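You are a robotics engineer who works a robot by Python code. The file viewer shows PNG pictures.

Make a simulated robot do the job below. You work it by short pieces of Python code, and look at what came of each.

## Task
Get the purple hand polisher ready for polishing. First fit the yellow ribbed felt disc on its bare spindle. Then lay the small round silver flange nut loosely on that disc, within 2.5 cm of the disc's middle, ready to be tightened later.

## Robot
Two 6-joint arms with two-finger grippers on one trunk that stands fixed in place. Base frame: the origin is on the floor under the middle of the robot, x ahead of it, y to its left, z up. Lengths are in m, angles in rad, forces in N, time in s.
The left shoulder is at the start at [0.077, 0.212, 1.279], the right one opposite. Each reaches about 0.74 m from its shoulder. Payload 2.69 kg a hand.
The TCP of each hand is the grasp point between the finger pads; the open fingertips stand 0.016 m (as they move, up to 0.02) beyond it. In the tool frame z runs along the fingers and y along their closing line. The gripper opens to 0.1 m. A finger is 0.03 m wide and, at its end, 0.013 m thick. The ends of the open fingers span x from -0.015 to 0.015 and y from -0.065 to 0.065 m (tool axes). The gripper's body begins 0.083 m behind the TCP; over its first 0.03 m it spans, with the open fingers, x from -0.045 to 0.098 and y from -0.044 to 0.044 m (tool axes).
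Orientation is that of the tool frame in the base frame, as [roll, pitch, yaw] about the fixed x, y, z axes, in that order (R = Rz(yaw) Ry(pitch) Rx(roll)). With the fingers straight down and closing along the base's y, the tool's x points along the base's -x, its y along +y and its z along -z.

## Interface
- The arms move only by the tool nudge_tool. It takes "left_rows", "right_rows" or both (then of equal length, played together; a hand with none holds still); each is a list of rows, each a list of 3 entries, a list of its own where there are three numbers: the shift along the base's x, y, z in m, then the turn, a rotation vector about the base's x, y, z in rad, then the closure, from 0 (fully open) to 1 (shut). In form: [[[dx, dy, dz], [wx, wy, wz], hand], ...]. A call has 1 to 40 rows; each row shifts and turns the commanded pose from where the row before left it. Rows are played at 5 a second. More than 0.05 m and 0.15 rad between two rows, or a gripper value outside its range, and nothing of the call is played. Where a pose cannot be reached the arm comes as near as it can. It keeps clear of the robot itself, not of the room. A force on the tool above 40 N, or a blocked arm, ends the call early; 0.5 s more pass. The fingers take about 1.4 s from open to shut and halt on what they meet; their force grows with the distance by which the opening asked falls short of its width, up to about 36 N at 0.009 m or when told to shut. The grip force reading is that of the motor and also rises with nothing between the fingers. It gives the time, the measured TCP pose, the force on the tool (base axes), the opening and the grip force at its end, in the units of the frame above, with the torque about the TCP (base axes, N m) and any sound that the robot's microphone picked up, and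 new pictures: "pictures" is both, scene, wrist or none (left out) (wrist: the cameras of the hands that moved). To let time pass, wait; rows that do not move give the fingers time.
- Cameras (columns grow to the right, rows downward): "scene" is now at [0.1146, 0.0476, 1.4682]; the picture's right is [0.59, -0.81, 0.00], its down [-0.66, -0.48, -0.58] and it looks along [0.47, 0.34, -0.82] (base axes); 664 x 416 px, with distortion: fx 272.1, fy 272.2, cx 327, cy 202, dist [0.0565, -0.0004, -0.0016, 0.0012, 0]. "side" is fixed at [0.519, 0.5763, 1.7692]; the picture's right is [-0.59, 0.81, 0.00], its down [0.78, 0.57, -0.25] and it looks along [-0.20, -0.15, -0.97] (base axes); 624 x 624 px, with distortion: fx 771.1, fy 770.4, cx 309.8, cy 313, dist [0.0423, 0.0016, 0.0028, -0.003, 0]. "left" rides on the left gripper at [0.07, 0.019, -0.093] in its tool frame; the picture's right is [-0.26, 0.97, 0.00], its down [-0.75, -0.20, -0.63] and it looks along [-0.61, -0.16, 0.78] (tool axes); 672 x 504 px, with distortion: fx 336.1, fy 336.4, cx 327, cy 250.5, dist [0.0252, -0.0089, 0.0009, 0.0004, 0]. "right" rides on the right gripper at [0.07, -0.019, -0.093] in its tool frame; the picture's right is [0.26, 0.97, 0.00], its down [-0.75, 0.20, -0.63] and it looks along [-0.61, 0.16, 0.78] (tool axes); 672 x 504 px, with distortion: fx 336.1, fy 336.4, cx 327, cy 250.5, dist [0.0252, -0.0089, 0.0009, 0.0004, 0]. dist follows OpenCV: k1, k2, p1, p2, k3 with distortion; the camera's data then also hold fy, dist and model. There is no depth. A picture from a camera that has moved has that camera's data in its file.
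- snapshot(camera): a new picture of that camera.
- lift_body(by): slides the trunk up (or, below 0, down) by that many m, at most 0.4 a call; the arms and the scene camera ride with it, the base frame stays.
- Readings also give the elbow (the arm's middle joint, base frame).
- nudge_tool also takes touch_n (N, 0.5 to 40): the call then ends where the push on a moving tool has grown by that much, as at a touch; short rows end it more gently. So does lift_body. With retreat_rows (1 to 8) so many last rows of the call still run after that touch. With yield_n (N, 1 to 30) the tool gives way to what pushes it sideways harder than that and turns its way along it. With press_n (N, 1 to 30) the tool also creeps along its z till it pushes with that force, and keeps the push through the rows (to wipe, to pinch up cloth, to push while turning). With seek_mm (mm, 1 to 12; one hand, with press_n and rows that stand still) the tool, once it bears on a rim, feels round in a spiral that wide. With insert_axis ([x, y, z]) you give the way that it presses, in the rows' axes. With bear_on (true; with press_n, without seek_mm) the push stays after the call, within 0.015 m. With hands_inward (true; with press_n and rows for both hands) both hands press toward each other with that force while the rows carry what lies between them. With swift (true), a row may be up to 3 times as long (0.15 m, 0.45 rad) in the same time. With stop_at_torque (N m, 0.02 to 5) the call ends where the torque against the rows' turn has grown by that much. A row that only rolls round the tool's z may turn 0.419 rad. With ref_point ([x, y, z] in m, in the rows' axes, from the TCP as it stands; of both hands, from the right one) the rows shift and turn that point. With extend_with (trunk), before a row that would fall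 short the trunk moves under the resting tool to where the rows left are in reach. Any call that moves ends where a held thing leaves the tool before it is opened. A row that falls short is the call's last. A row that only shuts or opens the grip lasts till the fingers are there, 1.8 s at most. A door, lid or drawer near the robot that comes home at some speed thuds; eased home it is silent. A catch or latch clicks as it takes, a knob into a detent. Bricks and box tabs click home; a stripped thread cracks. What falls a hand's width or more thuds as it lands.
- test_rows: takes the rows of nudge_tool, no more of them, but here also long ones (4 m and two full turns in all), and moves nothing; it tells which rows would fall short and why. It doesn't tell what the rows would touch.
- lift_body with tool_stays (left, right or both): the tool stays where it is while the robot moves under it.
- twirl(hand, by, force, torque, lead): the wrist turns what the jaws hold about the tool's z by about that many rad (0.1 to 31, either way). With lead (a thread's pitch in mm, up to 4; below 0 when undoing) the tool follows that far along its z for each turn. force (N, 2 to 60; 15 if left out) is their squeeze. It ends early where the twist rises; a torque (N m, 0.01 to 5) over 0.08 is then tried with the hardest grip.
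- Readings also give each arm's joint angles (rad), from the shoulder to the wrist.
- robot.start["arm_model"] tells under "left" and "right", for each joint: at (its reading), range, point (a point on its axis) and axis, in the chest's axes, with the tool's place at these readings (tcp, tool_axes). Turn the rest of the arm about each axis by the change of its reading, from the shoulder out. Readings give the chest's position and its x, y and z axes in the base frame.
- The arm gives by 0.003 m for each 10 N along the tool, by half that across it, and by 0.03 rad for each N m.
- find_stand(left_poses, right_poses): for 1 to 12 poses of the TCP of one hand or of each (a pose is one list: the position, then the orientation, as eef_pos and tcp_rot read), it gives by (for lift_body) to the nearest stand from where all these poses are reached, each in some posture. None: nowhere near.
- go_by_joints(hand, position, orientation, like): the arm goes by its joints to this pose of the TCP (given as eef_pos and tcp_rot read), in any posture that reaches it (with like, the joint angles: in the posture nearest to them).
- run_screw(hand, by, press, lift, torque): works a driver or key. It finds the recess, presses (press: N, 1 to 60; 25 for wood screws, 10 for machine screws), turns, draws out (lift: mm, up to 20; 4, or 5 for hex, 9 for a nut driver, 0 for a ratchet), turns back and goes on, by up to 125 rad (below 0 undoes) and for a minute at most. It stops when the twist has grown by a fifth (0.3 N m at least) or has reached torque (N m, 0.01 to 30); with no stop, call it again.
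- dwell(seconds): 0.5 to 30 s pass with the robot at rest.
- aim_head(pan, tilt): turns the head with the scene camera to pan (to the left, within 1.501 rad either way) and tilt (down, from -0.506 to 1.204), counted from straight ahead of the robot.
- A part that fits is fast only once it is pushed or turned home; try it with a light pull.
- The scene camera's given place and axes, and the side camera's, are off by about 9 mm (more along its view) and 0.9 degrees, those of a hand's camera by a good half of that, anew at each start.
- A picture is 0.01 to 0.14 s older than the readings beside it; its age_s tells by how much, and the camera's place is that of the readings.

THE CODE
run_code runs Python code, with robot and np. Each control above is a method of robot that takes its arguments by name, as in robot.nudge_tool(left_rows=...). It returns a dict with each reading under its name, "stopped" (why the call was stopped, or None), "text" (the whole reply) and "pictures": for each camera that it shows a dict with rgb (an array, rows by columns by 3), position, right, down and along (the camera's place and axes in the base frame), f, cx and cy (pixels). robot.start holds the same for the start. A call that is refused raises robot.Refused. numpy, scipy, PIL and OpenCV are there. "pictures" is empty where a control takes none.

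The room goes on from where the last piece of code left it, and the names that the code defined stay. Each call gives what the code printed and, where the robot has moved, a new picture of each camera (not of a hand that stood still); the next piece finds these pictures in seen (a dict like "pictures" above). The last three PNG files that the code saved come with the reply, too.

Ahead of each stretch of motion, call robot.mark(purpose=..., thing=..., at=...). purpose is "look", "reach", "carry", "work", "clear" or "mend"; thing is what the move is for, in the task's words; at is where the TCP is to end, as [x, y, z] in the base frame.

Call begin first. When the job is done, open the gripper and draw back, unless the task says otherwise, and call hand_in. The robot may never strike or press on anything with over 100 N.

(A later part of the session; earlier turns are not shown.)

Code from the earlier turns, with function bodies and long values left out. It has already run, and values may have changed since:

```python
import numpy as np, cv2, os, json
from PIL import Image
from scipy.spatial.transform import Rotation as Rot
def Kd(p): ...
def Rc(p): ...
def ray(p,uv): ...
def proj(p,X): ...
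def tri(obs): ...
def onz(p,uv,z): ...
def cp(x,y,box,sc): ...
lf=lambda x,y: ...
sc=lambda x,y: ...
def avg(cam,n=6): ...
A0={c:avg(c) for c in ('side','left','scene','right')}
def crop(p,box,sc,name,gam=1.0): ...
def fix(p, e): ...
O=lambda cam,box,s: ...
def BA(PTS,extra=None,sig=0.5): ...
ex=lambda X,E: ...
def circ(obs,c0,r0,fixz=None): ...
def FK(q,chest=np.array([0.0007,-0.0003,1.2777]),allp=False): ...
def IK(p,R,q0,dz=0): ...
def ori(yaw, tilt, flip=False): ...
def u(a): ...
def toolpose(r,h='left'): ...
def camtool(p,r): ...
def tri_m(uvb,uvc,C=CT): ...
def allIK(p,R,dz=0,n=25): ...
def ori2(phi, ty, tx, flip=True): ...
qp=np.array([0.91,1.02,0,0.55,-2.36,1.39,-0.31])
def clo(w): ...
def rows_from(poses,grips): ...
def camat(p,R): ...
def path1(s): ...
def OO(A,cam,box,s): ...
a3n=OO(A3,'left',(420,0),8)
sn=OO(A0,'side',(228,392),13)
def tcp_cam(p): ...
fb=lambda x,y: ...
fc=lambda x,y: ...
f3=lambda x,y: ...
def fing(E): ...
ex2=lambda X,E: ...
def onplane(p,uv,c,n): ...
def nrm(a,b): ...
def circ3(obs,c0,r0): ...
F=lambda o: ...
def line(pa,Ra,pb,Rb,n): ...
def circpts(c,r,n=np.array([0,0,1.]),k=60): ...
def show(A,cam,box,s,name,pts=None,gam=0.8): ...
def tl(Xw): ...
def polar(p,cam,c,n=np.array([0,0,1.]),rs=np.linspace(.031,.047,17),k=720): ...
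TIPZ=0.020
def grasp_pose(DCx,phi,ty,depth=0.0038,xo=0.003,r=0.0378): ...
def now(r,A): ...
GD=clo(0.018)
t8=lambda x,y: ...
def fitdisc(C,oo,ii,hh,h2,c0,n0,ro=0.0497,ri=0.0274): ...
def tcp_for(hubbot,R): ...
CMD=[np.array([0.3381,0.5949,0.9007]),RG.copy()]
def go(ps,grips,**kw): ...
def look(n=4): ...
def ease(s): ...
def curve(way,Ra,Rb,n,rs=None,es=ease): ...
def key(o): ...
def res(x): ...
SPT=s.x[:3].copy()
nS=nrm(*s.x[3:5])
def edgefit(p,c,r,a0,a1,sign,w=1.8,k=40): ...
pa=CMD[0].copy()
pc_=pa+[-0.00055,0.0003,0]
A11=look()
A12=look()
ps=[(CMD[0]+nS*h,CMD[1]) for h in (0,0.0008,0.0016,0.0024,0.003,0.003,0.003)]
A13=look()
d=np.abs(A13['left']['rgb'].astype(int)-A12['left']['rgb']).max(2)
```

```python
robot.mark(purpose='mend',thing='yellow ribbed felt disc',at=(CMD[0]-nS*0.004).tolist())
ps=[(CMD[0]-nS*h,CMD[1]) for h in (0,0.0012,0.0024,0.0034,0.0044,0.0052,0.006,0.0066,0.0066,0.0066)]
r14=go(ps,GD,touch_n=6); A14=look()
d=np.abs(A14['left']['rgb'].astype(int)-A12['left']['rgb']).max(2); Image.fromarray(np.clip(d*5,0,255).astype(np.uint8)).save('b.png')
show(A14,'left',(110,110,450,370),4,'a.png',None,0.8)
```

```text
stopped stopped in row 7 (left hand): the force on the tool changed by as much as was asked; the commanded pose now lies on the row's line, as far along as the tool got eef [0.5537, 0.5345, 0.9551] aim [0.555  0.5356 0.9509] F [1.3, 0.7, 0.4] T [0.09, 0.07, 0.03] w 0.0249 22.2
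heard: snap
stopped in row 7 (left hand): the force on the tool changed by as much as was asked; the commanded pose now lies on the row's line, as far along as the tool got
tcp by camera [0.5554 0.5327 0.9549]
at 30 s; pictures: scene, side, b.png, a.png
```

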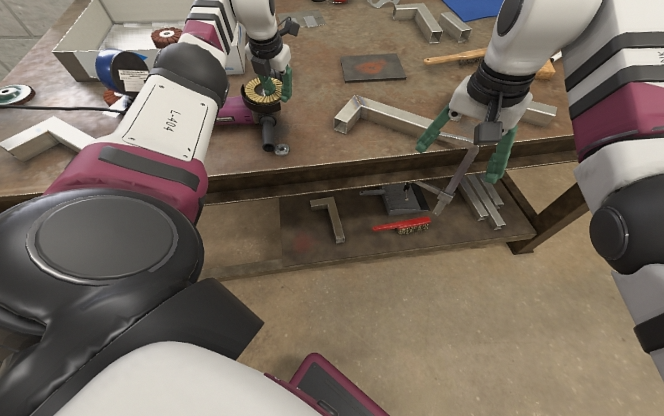

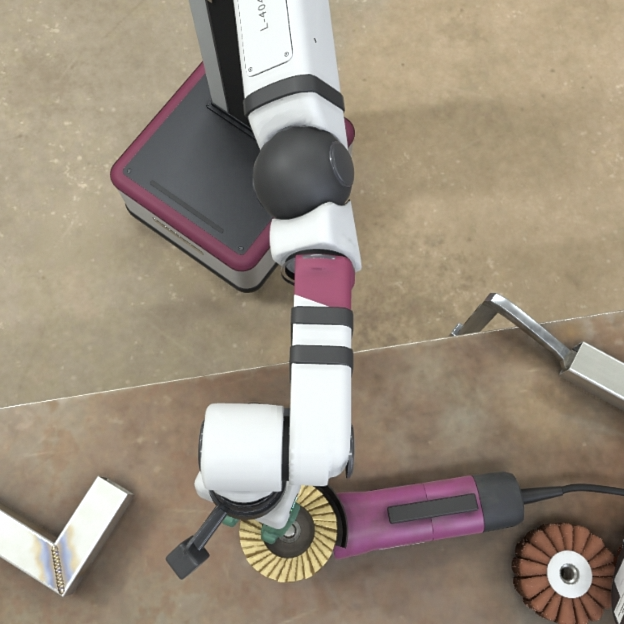

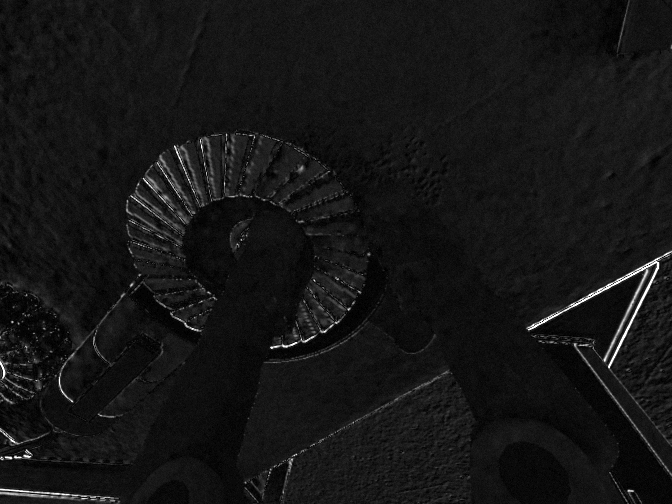

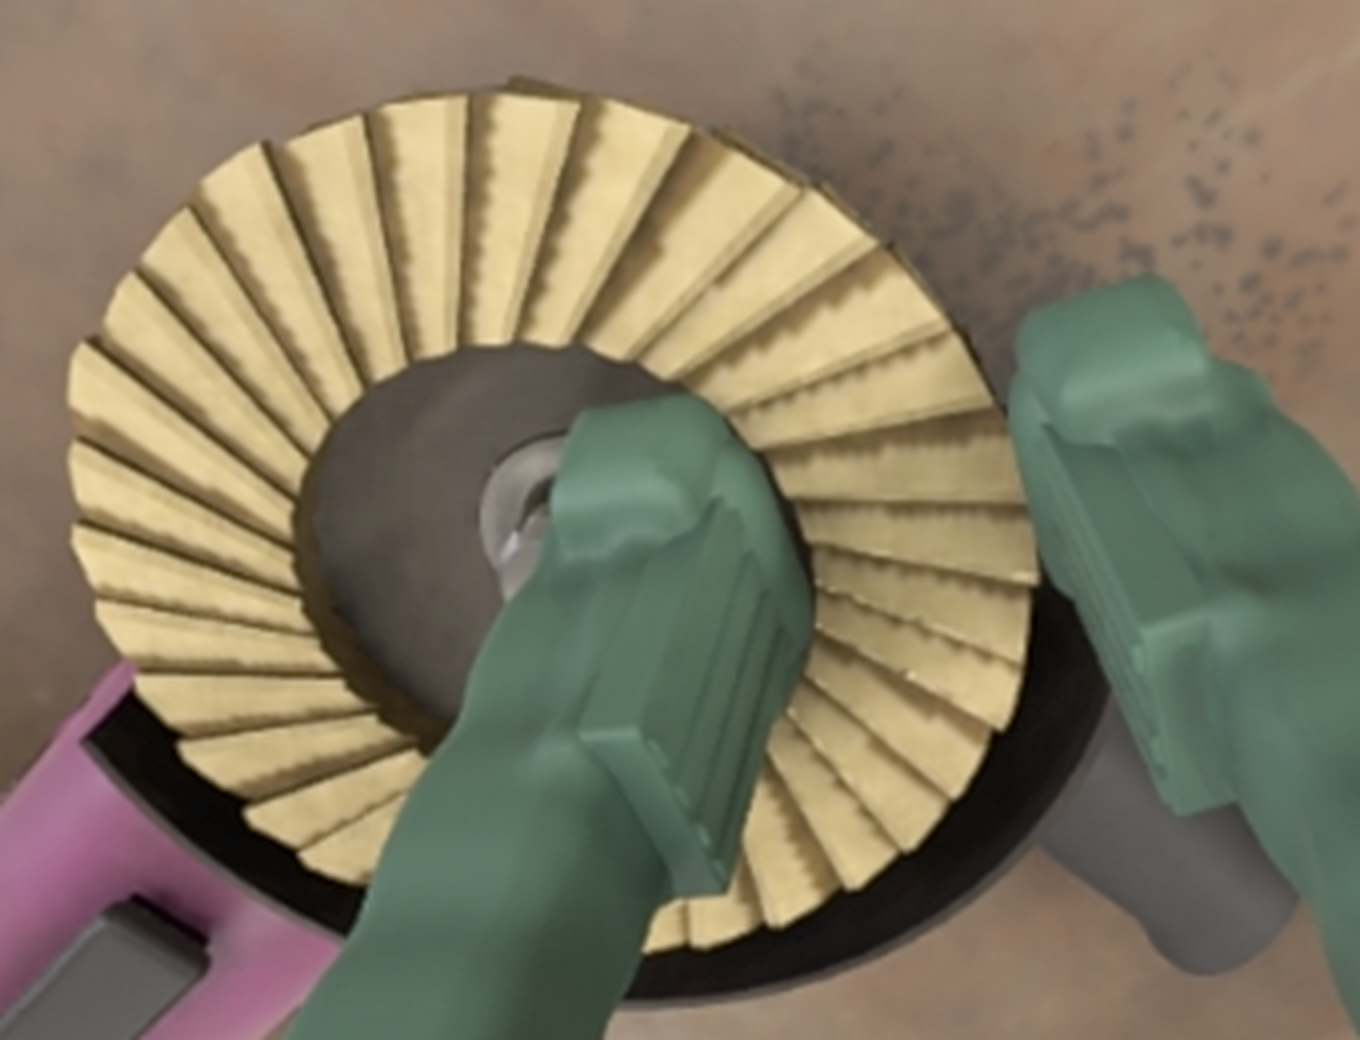

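```python
NUT=np.array([0.4727,0.4647,0.8552]); TABLE=0.8494
hl=[sn(*q) for q in [(520,265),(500,290),(535,390),(555,620),(590,830),(615,1020),(650,232),(780,212),(850,240),(845,350),(880,600),(925,850)]]
ua,ub=u(43.5),u(133.5)
for o in hl:
    w=onz(*F(o),0.868)-NUT; print(np.round([w@ua,w@ub],4),end=' ')
print()
for o in [a3n(*q) for q in [(695,590),(640,512),(530,465),(435,340),(290,150),(255,1028),(480,890)]]:
    for z in(0.868,0.876):
        w=onz(*F(o),z)-NUT; print(np.round([w@ua,w@ub],4),end=' ')
    print()
def nutpose(phi,ty,low=0.001,xo=0.006):
    R=ori2(phi,ty,0,True); t=NUT+xo*u(phi+90); t[2]=TABLE+low+0.013*np.sin(np.radians(ty))
    return t-TIPZ*R[:,2],R
def fingerpts(w):
    P=[]
    for sy in(1,-1):
        for z,hx,y0,y1 in[(0.019,0.016,0.002,0.016),(0.013,0.0175,0.002,0.016),(0.007,0.016,0.003,0.017),(0.0,0.011,0.002,0.02),(-0.02,0.011,0.004,0.024),(-0.05,0.012,0.012,0.03)]:
            for x in np.linspace(-hx,hx,7):
                for y in np.linspace(y0,y1,4): P.append([x,sy*(w/2+y),z])
        for x in np.linspace(-.011,.011,5): P.append([x,sy*w/2,0.017])
    return np.array(P)
HE=np.array([0.4477,0.4846,0.8667]); HD=np.array([0.0643,0.0609,0.0100]); HD/=np.linalg.norm(HD)
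def hclear(W):
    d=W-HE; s=d@HD; rad=np.linalg.norm(d-np.outer(s,HD),axis=1)-0.0165
    return np.where(s>=0,rad,np.hypot(np.maximum(rad,0),-s))
for phi in(10,15,20,25):
    p,R=nutpose(phi,13); o=[]
    for w in(0.038,0.048):
        W=p+fingerpts(w)@R.T; c=hclear(W); n=len(c)//2; o+= [c[:n].min(),c[n:].min()]
    print(phi,np.round(o,4),np.round(IK(p,R,[0.5,1,0,1.2,-2,1.3,1.5],-0.11)[0],2),IK(p,R,[0.5,1,0,1.2,-2,1.3,1.5],-0.11)[1])
Rt=Rot.align_vectors([nS],[[0,0,1]])[0].as_matrix()
for ty in(11,12,13,14,15):
  o=[]
  for ph in(-65,-55,-45):
    p,R=nutpose(ph,ty); pp=SPT+0.006*nS+Rt@(p-NUT); q,e=IK(pp,Rt@R,qp,-0.11); o.append((ph,round(q[3],2),round(e,4)))
  print(ty,o)
p,R=nutpose(18,13); W=p+fingerpts(0.046)@R.T; W=W[W[:,2]<0.872]
show(A0,'side',(208,372,308,472),11,'a.png',W)
```

```text
[-0.0046  0.0179] [-0.0026  0.0158] [0.0066 0.0179] [0.0269 0.0173] [0.0454 0.0182] [0.0619 0.0185] [-0.006   0.0297] [-0.0063  0.0414] [-0.003   0.0473] [0.0067 0.0457] [0.029 0.046] [0.051  0.0472] 
[-0.0054  0.0161] [-0.0035  0.0186] 
[0.     0.0155] [0.0017 0.018 ] 
[0.0065 0.0177] [0.0079 0.0202] 
[0.0152 0.017 ] [0.0162 0.0195] 
[0.028 0.016] [0.0285 0.0185] 
[-0.0042  0.0474] [-0.0023  0.0485] 
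[-0.0084  0.0339] [-0.0064  0.0356] 
10 [0.0096 0.0015 0.0124 0.0057] [ 0.61  0.87  0.    1.1  -2.6   1.83  1.5 ] 4.633944318727531e-11
15 [0.0071 0.004  0.0095 0.0084] [ 0.62  0.87  0.    1.08 -2.62  1.84  1.58] 1.7262735797975025e-10
20 [0.0047 0.0065 0.0068 0.0111] [ 0.64  0.86  0.    1.05 -2.63  1.85  1.65] 5.305682833121425e-10
25 [0.0024 0.0089 0.0041 0.0136] [ 0.66  0.86  0.    1.02 -2.64  1.86  1.72] 1.3539790623607713e-09
11 [(-65, np.float64(0.08), np.float64(0.006)), (-55, np.float64(0.09), np.float64(0.0053)), (-45, np.float64(0.1), np.float64(0.0054))]
12 [(-65, np.float64(0.08), np.float64(0.0034)), (-55, np.float64(0.09), np.float64(0.0026)), (-45, np.float64(0.1), np.float64(0.0028))]
13 [(-65, np.float64(0.08), np.float64(0.0008)), (-55, np.float64(0.13), np.float64(0.0)), (-45, np.float64(0.1), np.float64(0.0001))]
14 [(-65, np.float64(0.26), np.float64(0.0)), (-55, np.float64(0.32), np.float64(0.0)), (-45, np.float64(0.32), np.float64(0.0))]
15 [(-65, np.float64(0.36), np.float64(0.0)), (-55, np.float64(0.41), np.float64(0.0)), (-45, np.float64(0.41), np.float64(0.0))]
at 30 s; pictures: a.png
```

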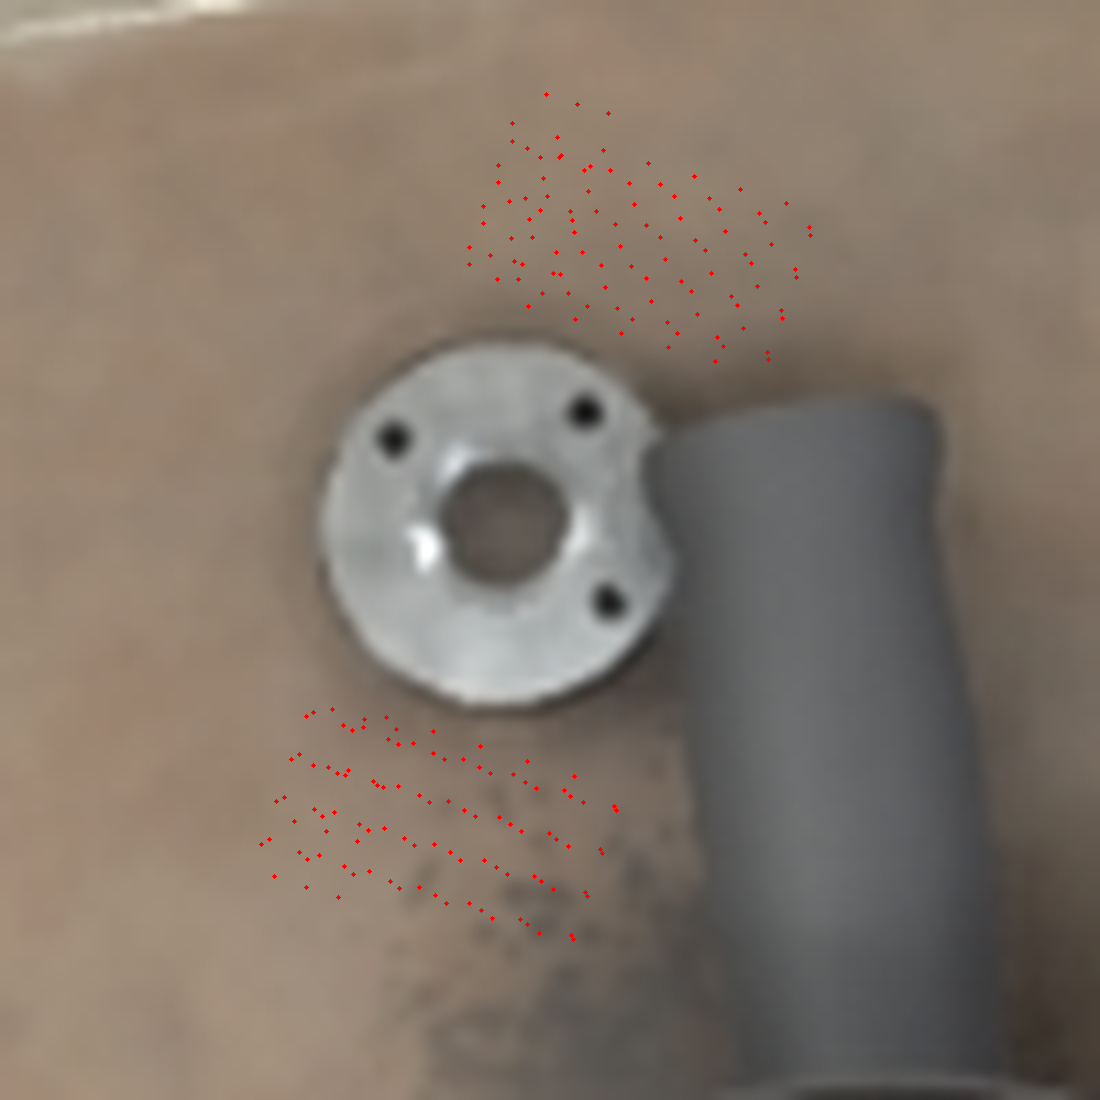

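```python
CMD[0]=np.array([0.5547,0.5350,0.9545])
pN,RN=nutpose(21,13.3); hov=pN-0.022*RN[:,2]; print(pN,hov)
p0=CMD[0].copy(); R0_=CMD[1].copy()
rel=[(p0,R0_)]*4+[(p0+nS*h,R0_) for h in(0.004,0.011,0.021)]
robot.mark(purpose='clear',thing='yellow ribbed felt disc',at=rel[-1][0].tolist())
ps2=curve([rel[-1][0],[0.535,0.512,0.992],[0.495,0.468,0.975],hov+[0.003,-0.008,0.035],hov],R0_,RN,17,rs=lambda s:min(1,s/0.86))
for p,R in ps2:
    W=p+fingerpts(0.05)@R.T; d=W-SPT; h=d@nS; rad=np.linalg.norm(d-np.outer(h,nS),axis=1)
    print(np.round(p,3),round(np.hypot(np.maximum(rad-0.062,0),np.maximum(h,0)).min(),3),round(hclear(W).min(),3),end=' | ')
print(max(np.linalg.norm(r[1]) for r in rows_from(ps2,[0]*17)))
print(robot.test_rows(left_rows=rows_from(rel+ps2[1:],[0.7]*23))['text'])
r15=go(rel,clo(0.031))
A15=look(2)
show(A15,'left',(110,110,450,370),4,'a.png',None,0.8)
```

```text
[0.47219864 0.46600608 0.87285422] [0.47401238 0.46128115 0.89426416]
[0.554 0.533 0.975] 0.014 0.058 | [0.551 0.53  0.98 ] 0.019 0.064 | [0.546 0.524 0.986] 0.025 0.07 | [0.541 0.518 0.99 ] 0.03 0.076 | [0.534 0.511 0.992] 0.033 0.079 | [0.527 0.503 0.991] 0.034 0.08 | [0.518 0.493 0.988] 0.035 0.079 | [0.509 0.482 0.984] 0.036 0.078 | [0.5   0.473 0.979] 0.04 0.075 | [0.494 0.467 0.974] 0.04 0.071 | [0.488 0.461 0.964] 0.037 0.064 | [0.483 0.457 0.952] 0.036 0.054 | [0.479 0.454 0.939] 0.036 0.043 | [0.477 0.453 0.928] 0.035 0.034 | [0.475 0.454 0.918] 0.034 0.027 | [0.475 0.456 0.908] 0.033 0.02 | [0.474 0.459 0.901] 0.032 0.015 | [0.474 0.461 0.894] 0.03 0.012 | 0.14454317816098106
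every row is in reach
stopped None eef [0.5526, 0.5346, 0.9784] aim [0.5542 0.5335 0.9754] F [-0.9, -0.1, 0.6] T [-0.03, 0.03, -0.01] w 0.0309 0.1
tcp by camera [0.5521 0.5327 0.9766]
at 32 s; pictures: scene, left, side, a.png
```

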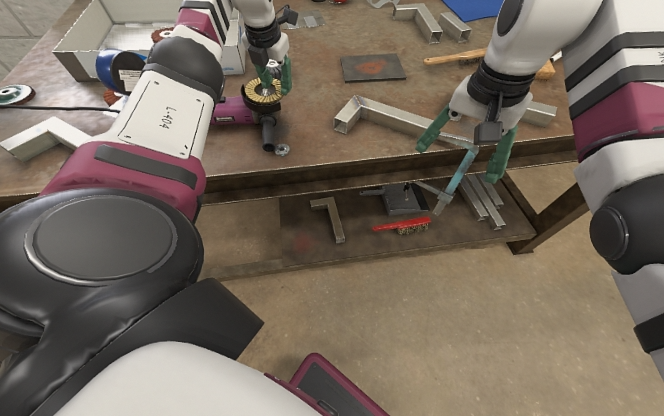

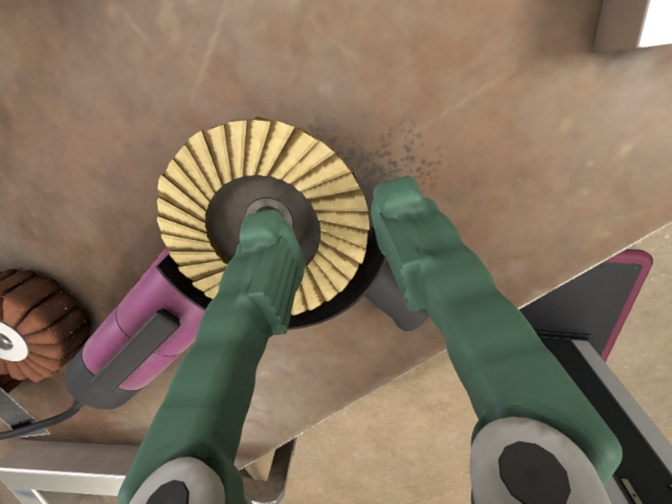

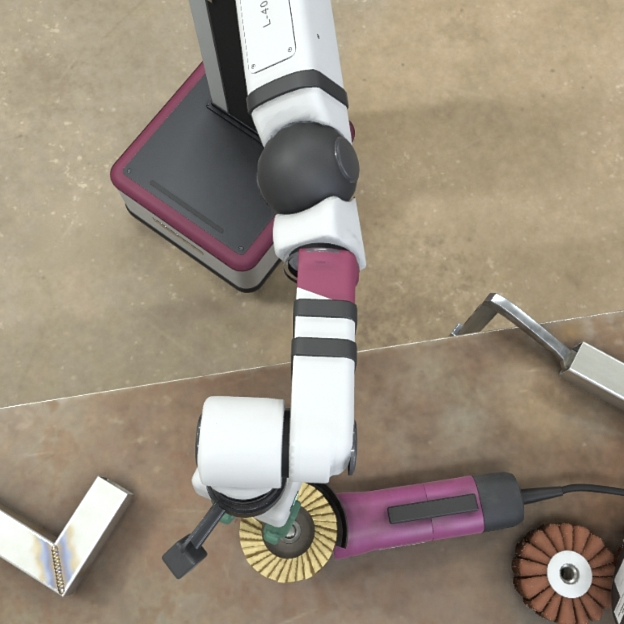

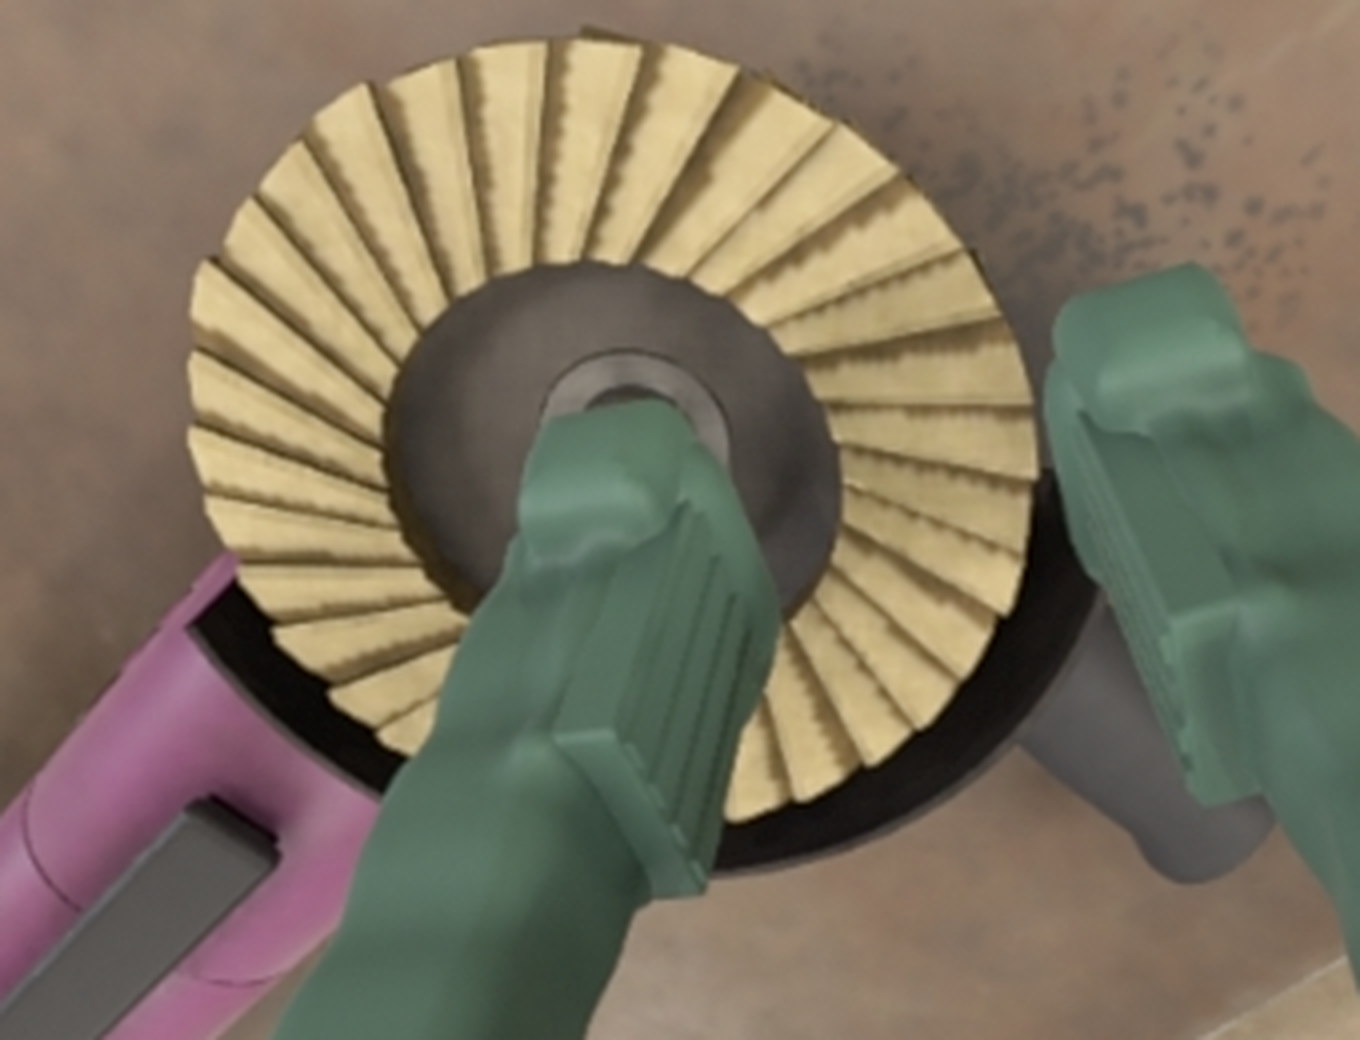

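```python
robot.mark(purpose='reach',thing='small round silver flange nut',at=pN.tolist())
g=list(np.linspace(clo(0.031),clo(0.05),8))+[clo(0.05)]*9
r16=go(ps2,g); A16=look()
npts=np.vstack([circpts(NUT,.0193),circpts(NUT,.0069,k=20)])
show(A16,'left',(180,80,500,360),4,'a.png',npts,0.8); show(A16,'side',(170,370,350,590),5,'b.png',None,0.9); show(A16,'scene',(240,70,330,170),11,'c.png')
```

```text
stopped None eef [0.4735, 0.4615, 0.8934] aim [0.474  0.4613 0.8943] F [-0.7, -0.3, -0.2] T [0.01, 0.01, -0.01] w 0.0495 0.1
tcp by camera [0.4745 0.4626 0.8926]
at 36 s; pictures: scene, left, side, a.png, b.png, c.png
```

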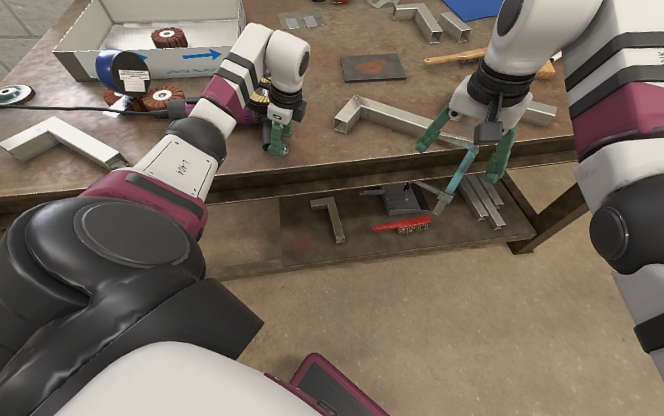

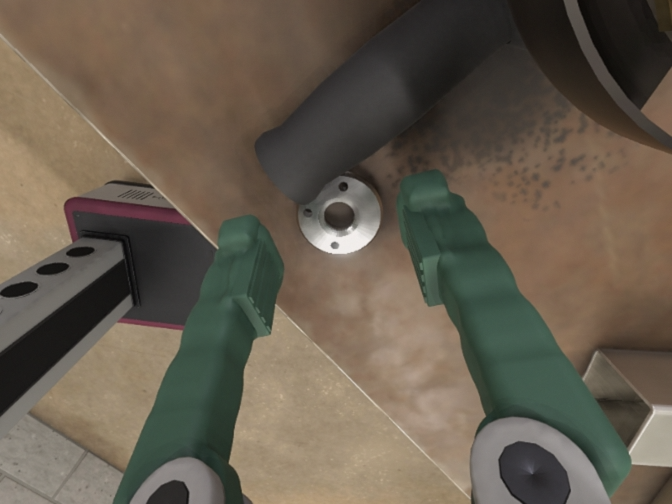

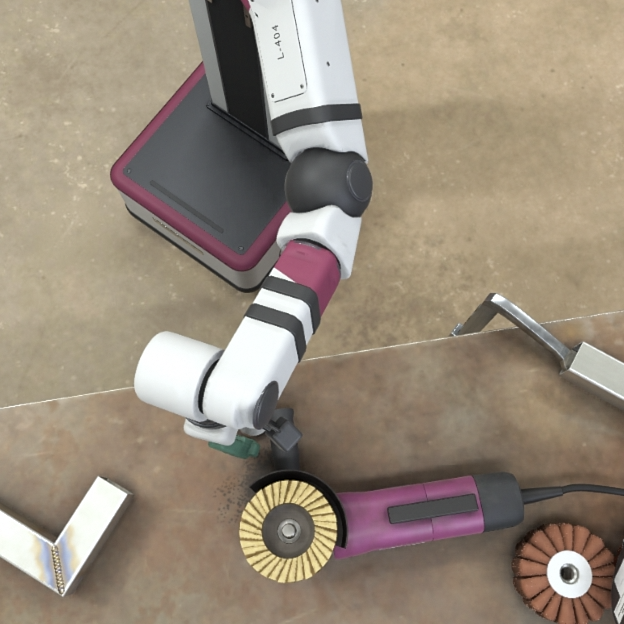

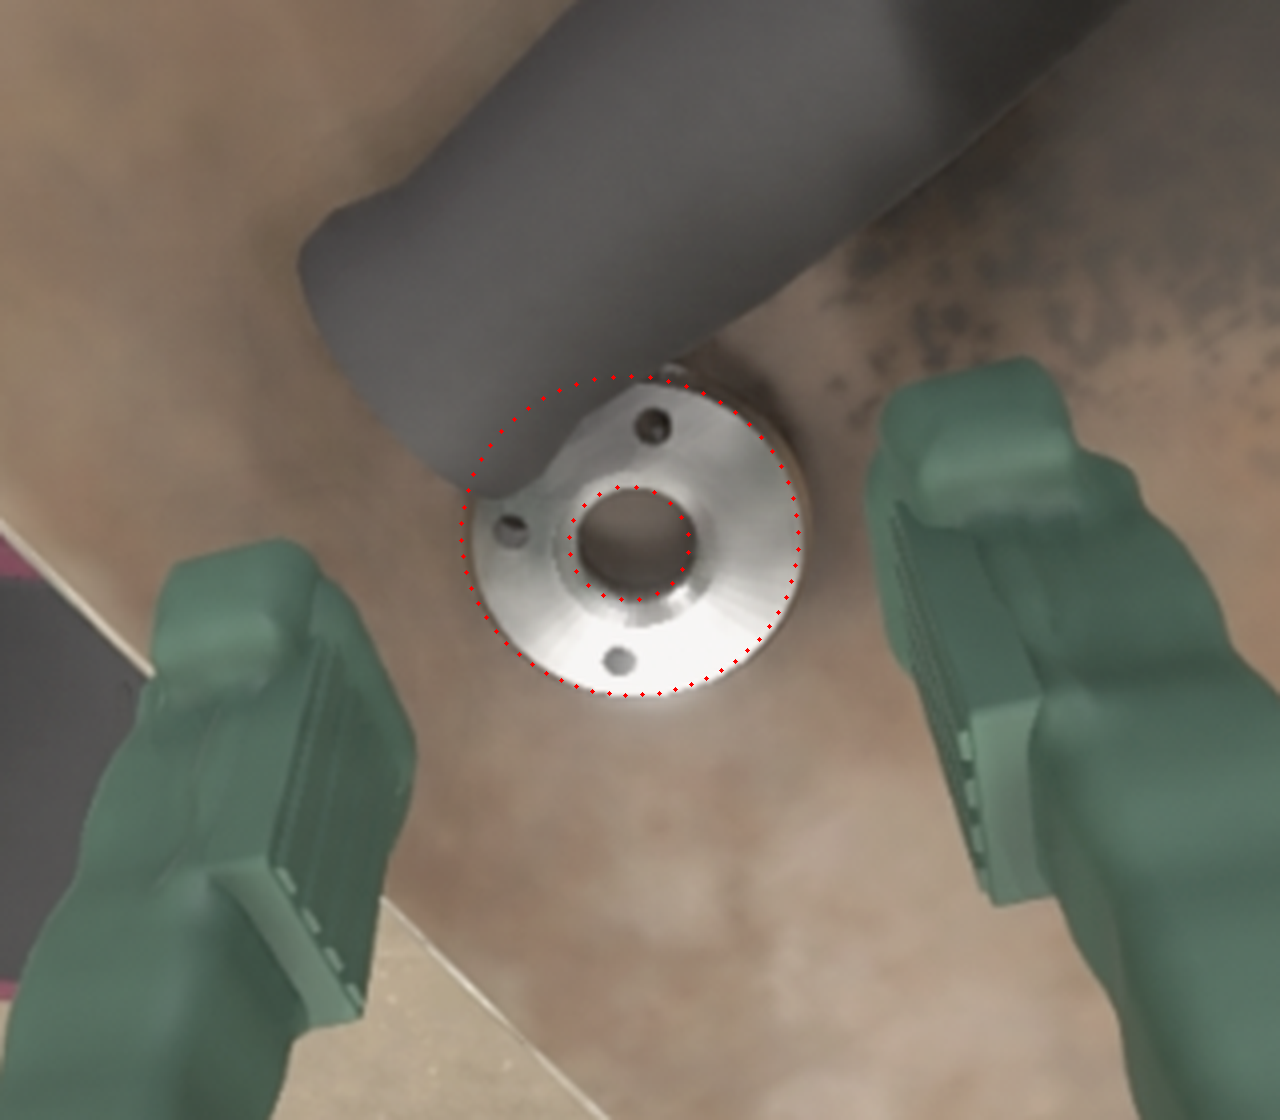

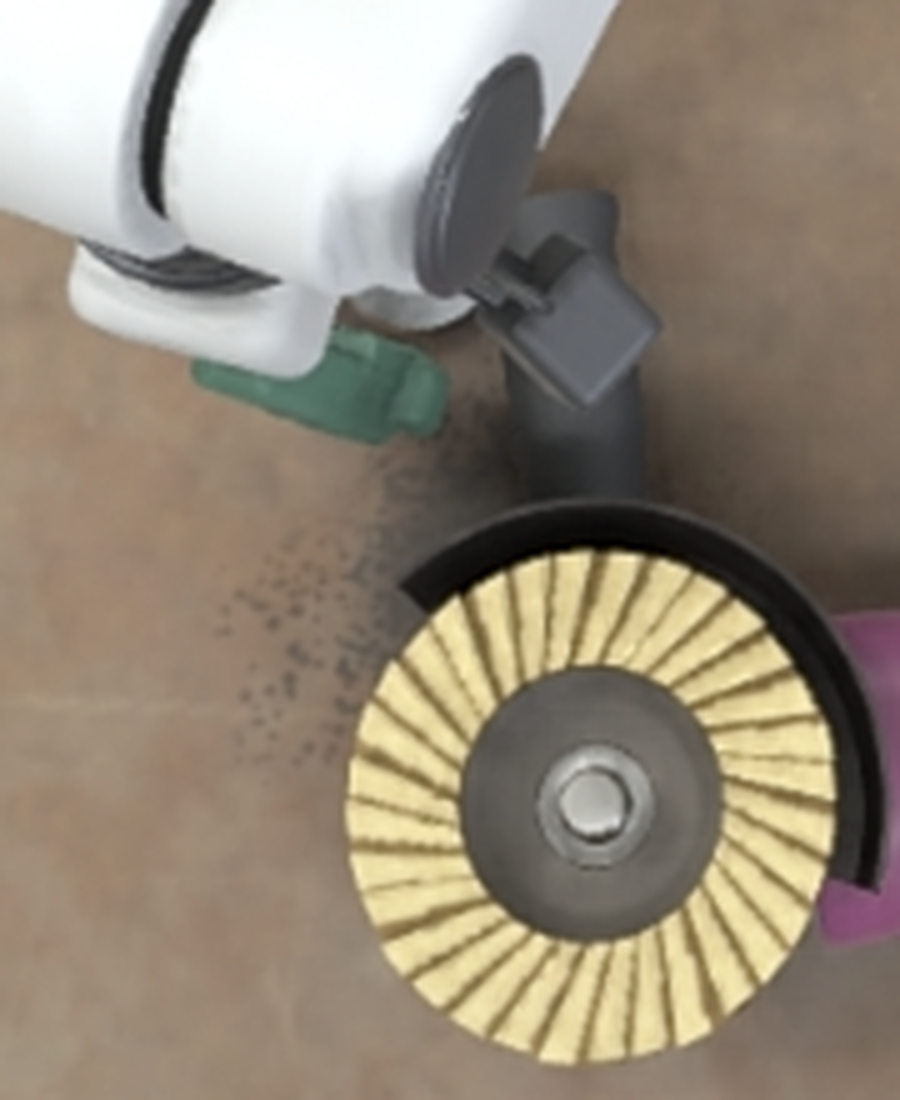

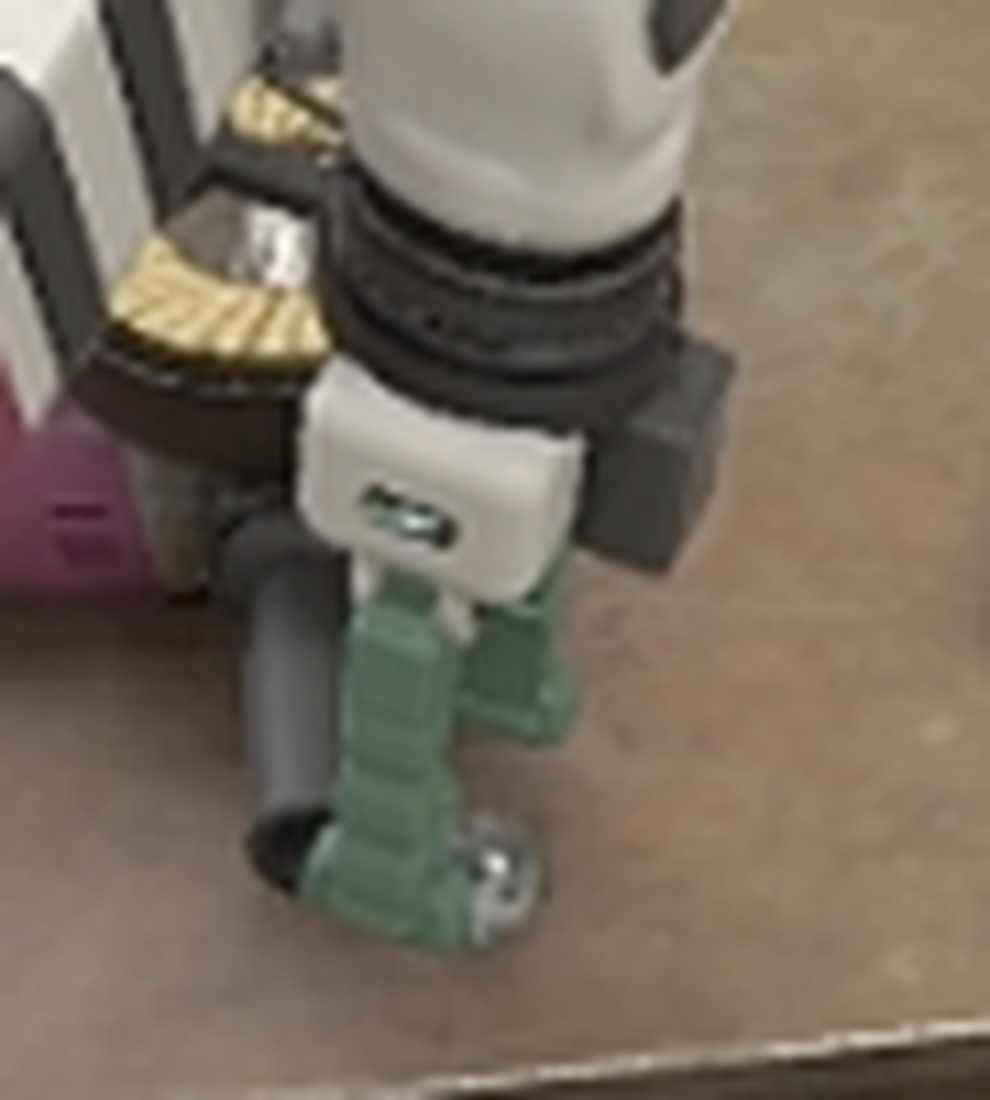

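```python
zt=RN[:,2]; pN2=pN+0.0003*u(21)
ps=[(CMD[0],RN)]+[(pN2-zt*h,RN) for h in(0.018,0.013,0.008,0.005,0.003)]+[(pN2-zt*0.002-[0,0,h],RN) for h in(0.0005,0.0017,0.0029,0.004,0.005)]
robot.mark(purpose='reach',thing='small round silver flange nut',at=pN.tolist())
r17=go(ps,clo(0.05),touch_n=2.5); A17=look()
show(A17,'left',(180,80,500,360),4,'a.png',npts,0.8); show(A17,'scene',(250,110,320,170),15,'c.png')
```

```text
stopped None eef [0.4732, 0.4655, 0.8721] aim [0.4726 0.4657 0.8698] F [-0.5, 0.1, 1.8] T [0.02, -0.05, 0.0] w 0.0495 0.1
tcp by camera [0.4723 0.4667 0.8708]
at 38 s; pictures: scene, left, side, a.png, c.png
```

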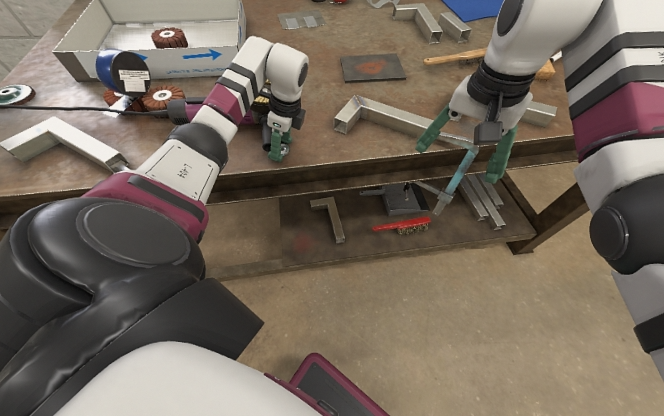

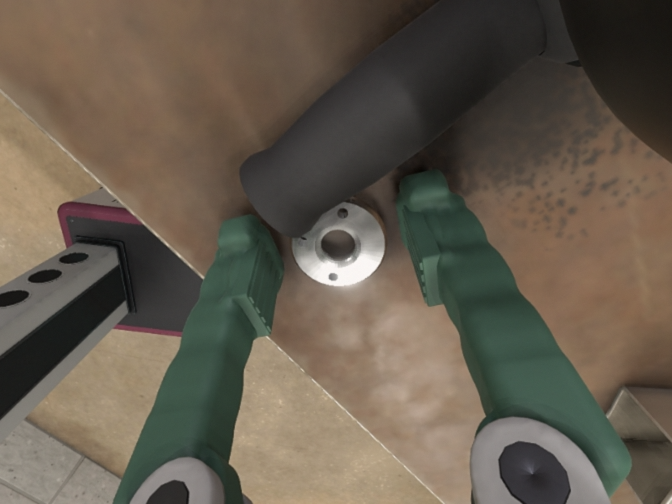

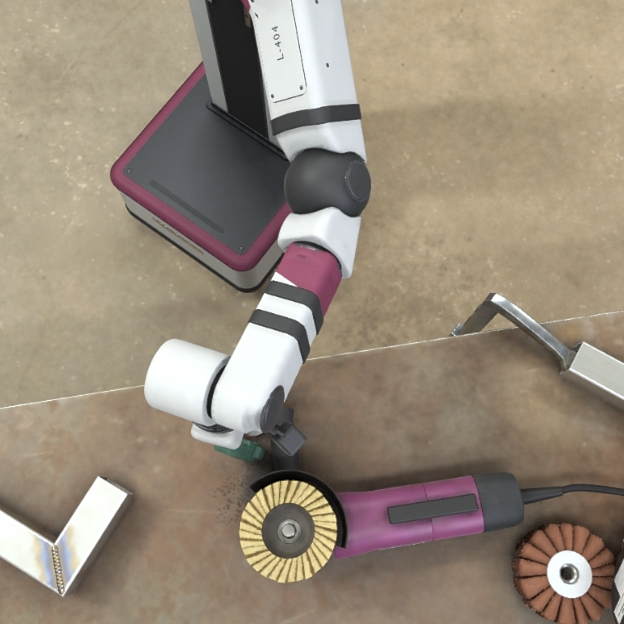

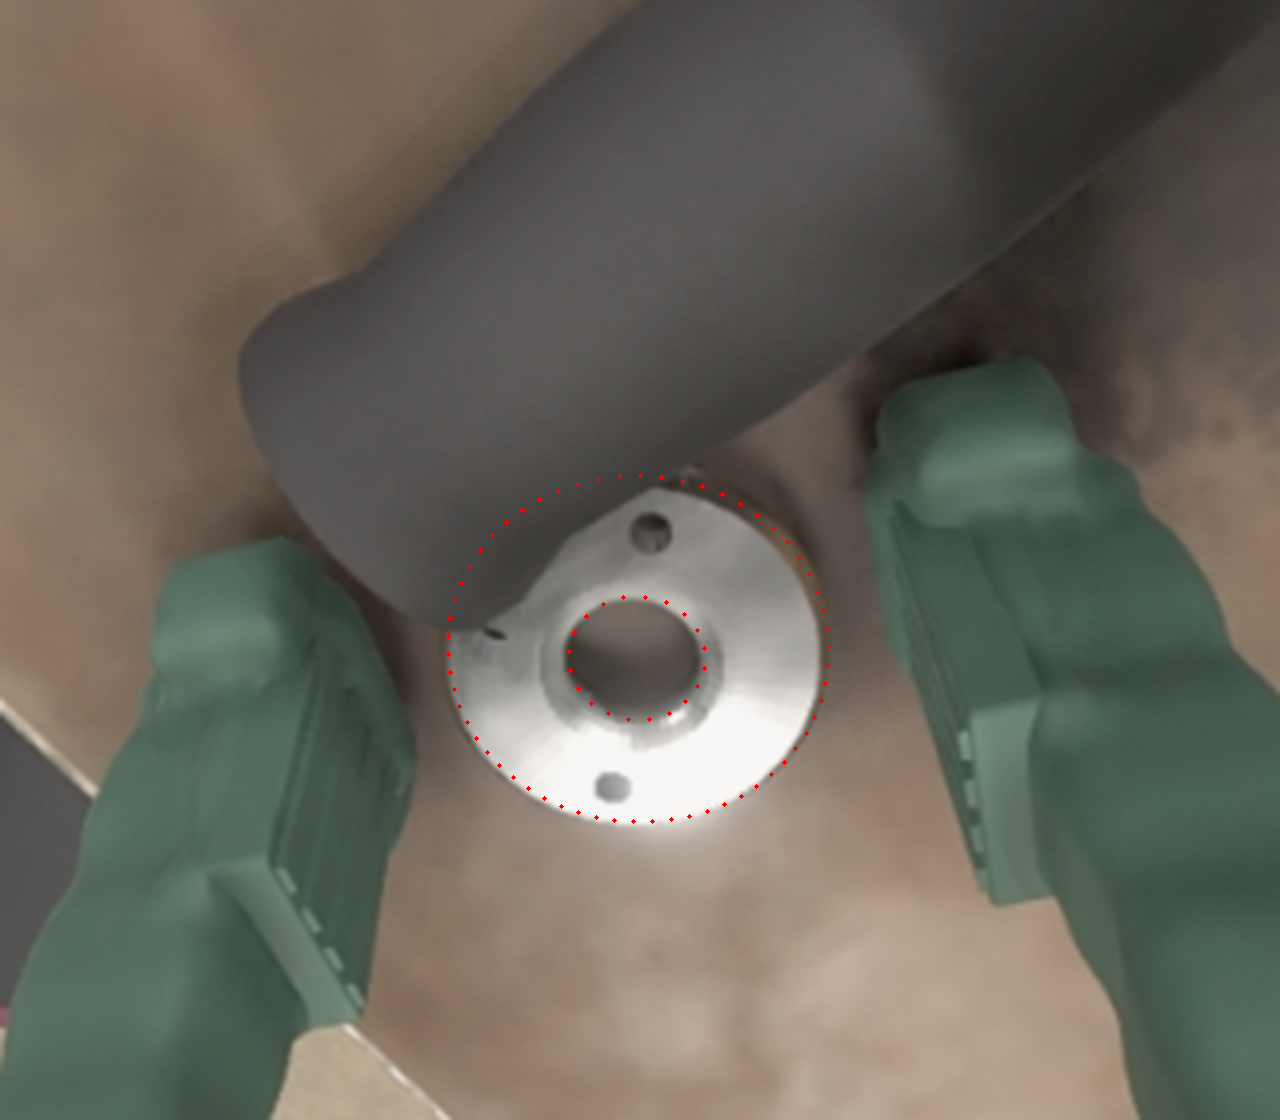

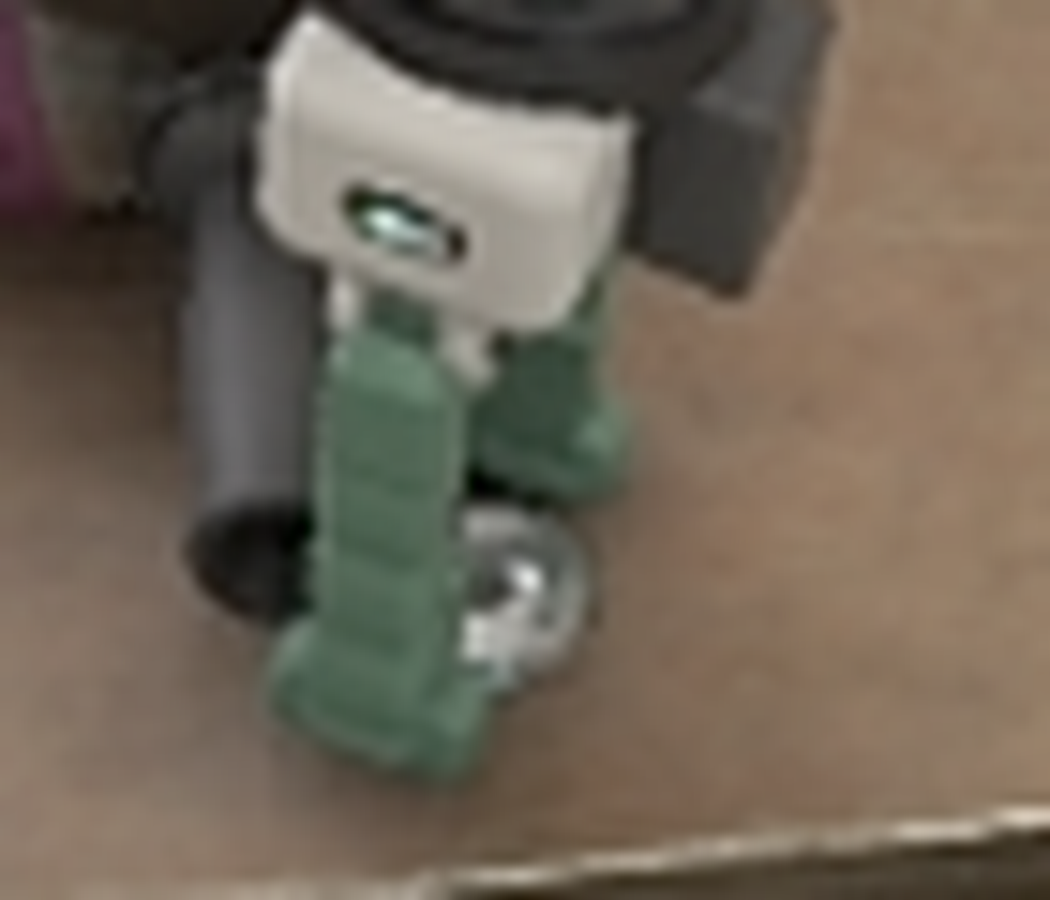

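```python
p0=CMD[0]+[0,0,0.0014]
GN=clo(0.032)
r18=go([(CMD[0],RN)]+[(p0,RN)]*6,[clo(w) for w in(0.047,0.043,0.039,0.035,0.032,0.032)]); A18=look()
show(A18,'left',(180,80,500,360),4,'a.png',npts,0.8); show(A18,'scene',(250,110,320,170),15,'c.png')
```

```text
stopped None eef [0.4732, 0.4659, 0.8734] aim [0.4726 0.4657 0.8712] F [-0.4, 0.3, 2.2] T [0.0, -0.05, -0.02] w 0.0393 19.3
tcp by camera [0.4717 0.464  0.8718]
at 40 s; pictures: scene, left, side, a.png, c.png
```

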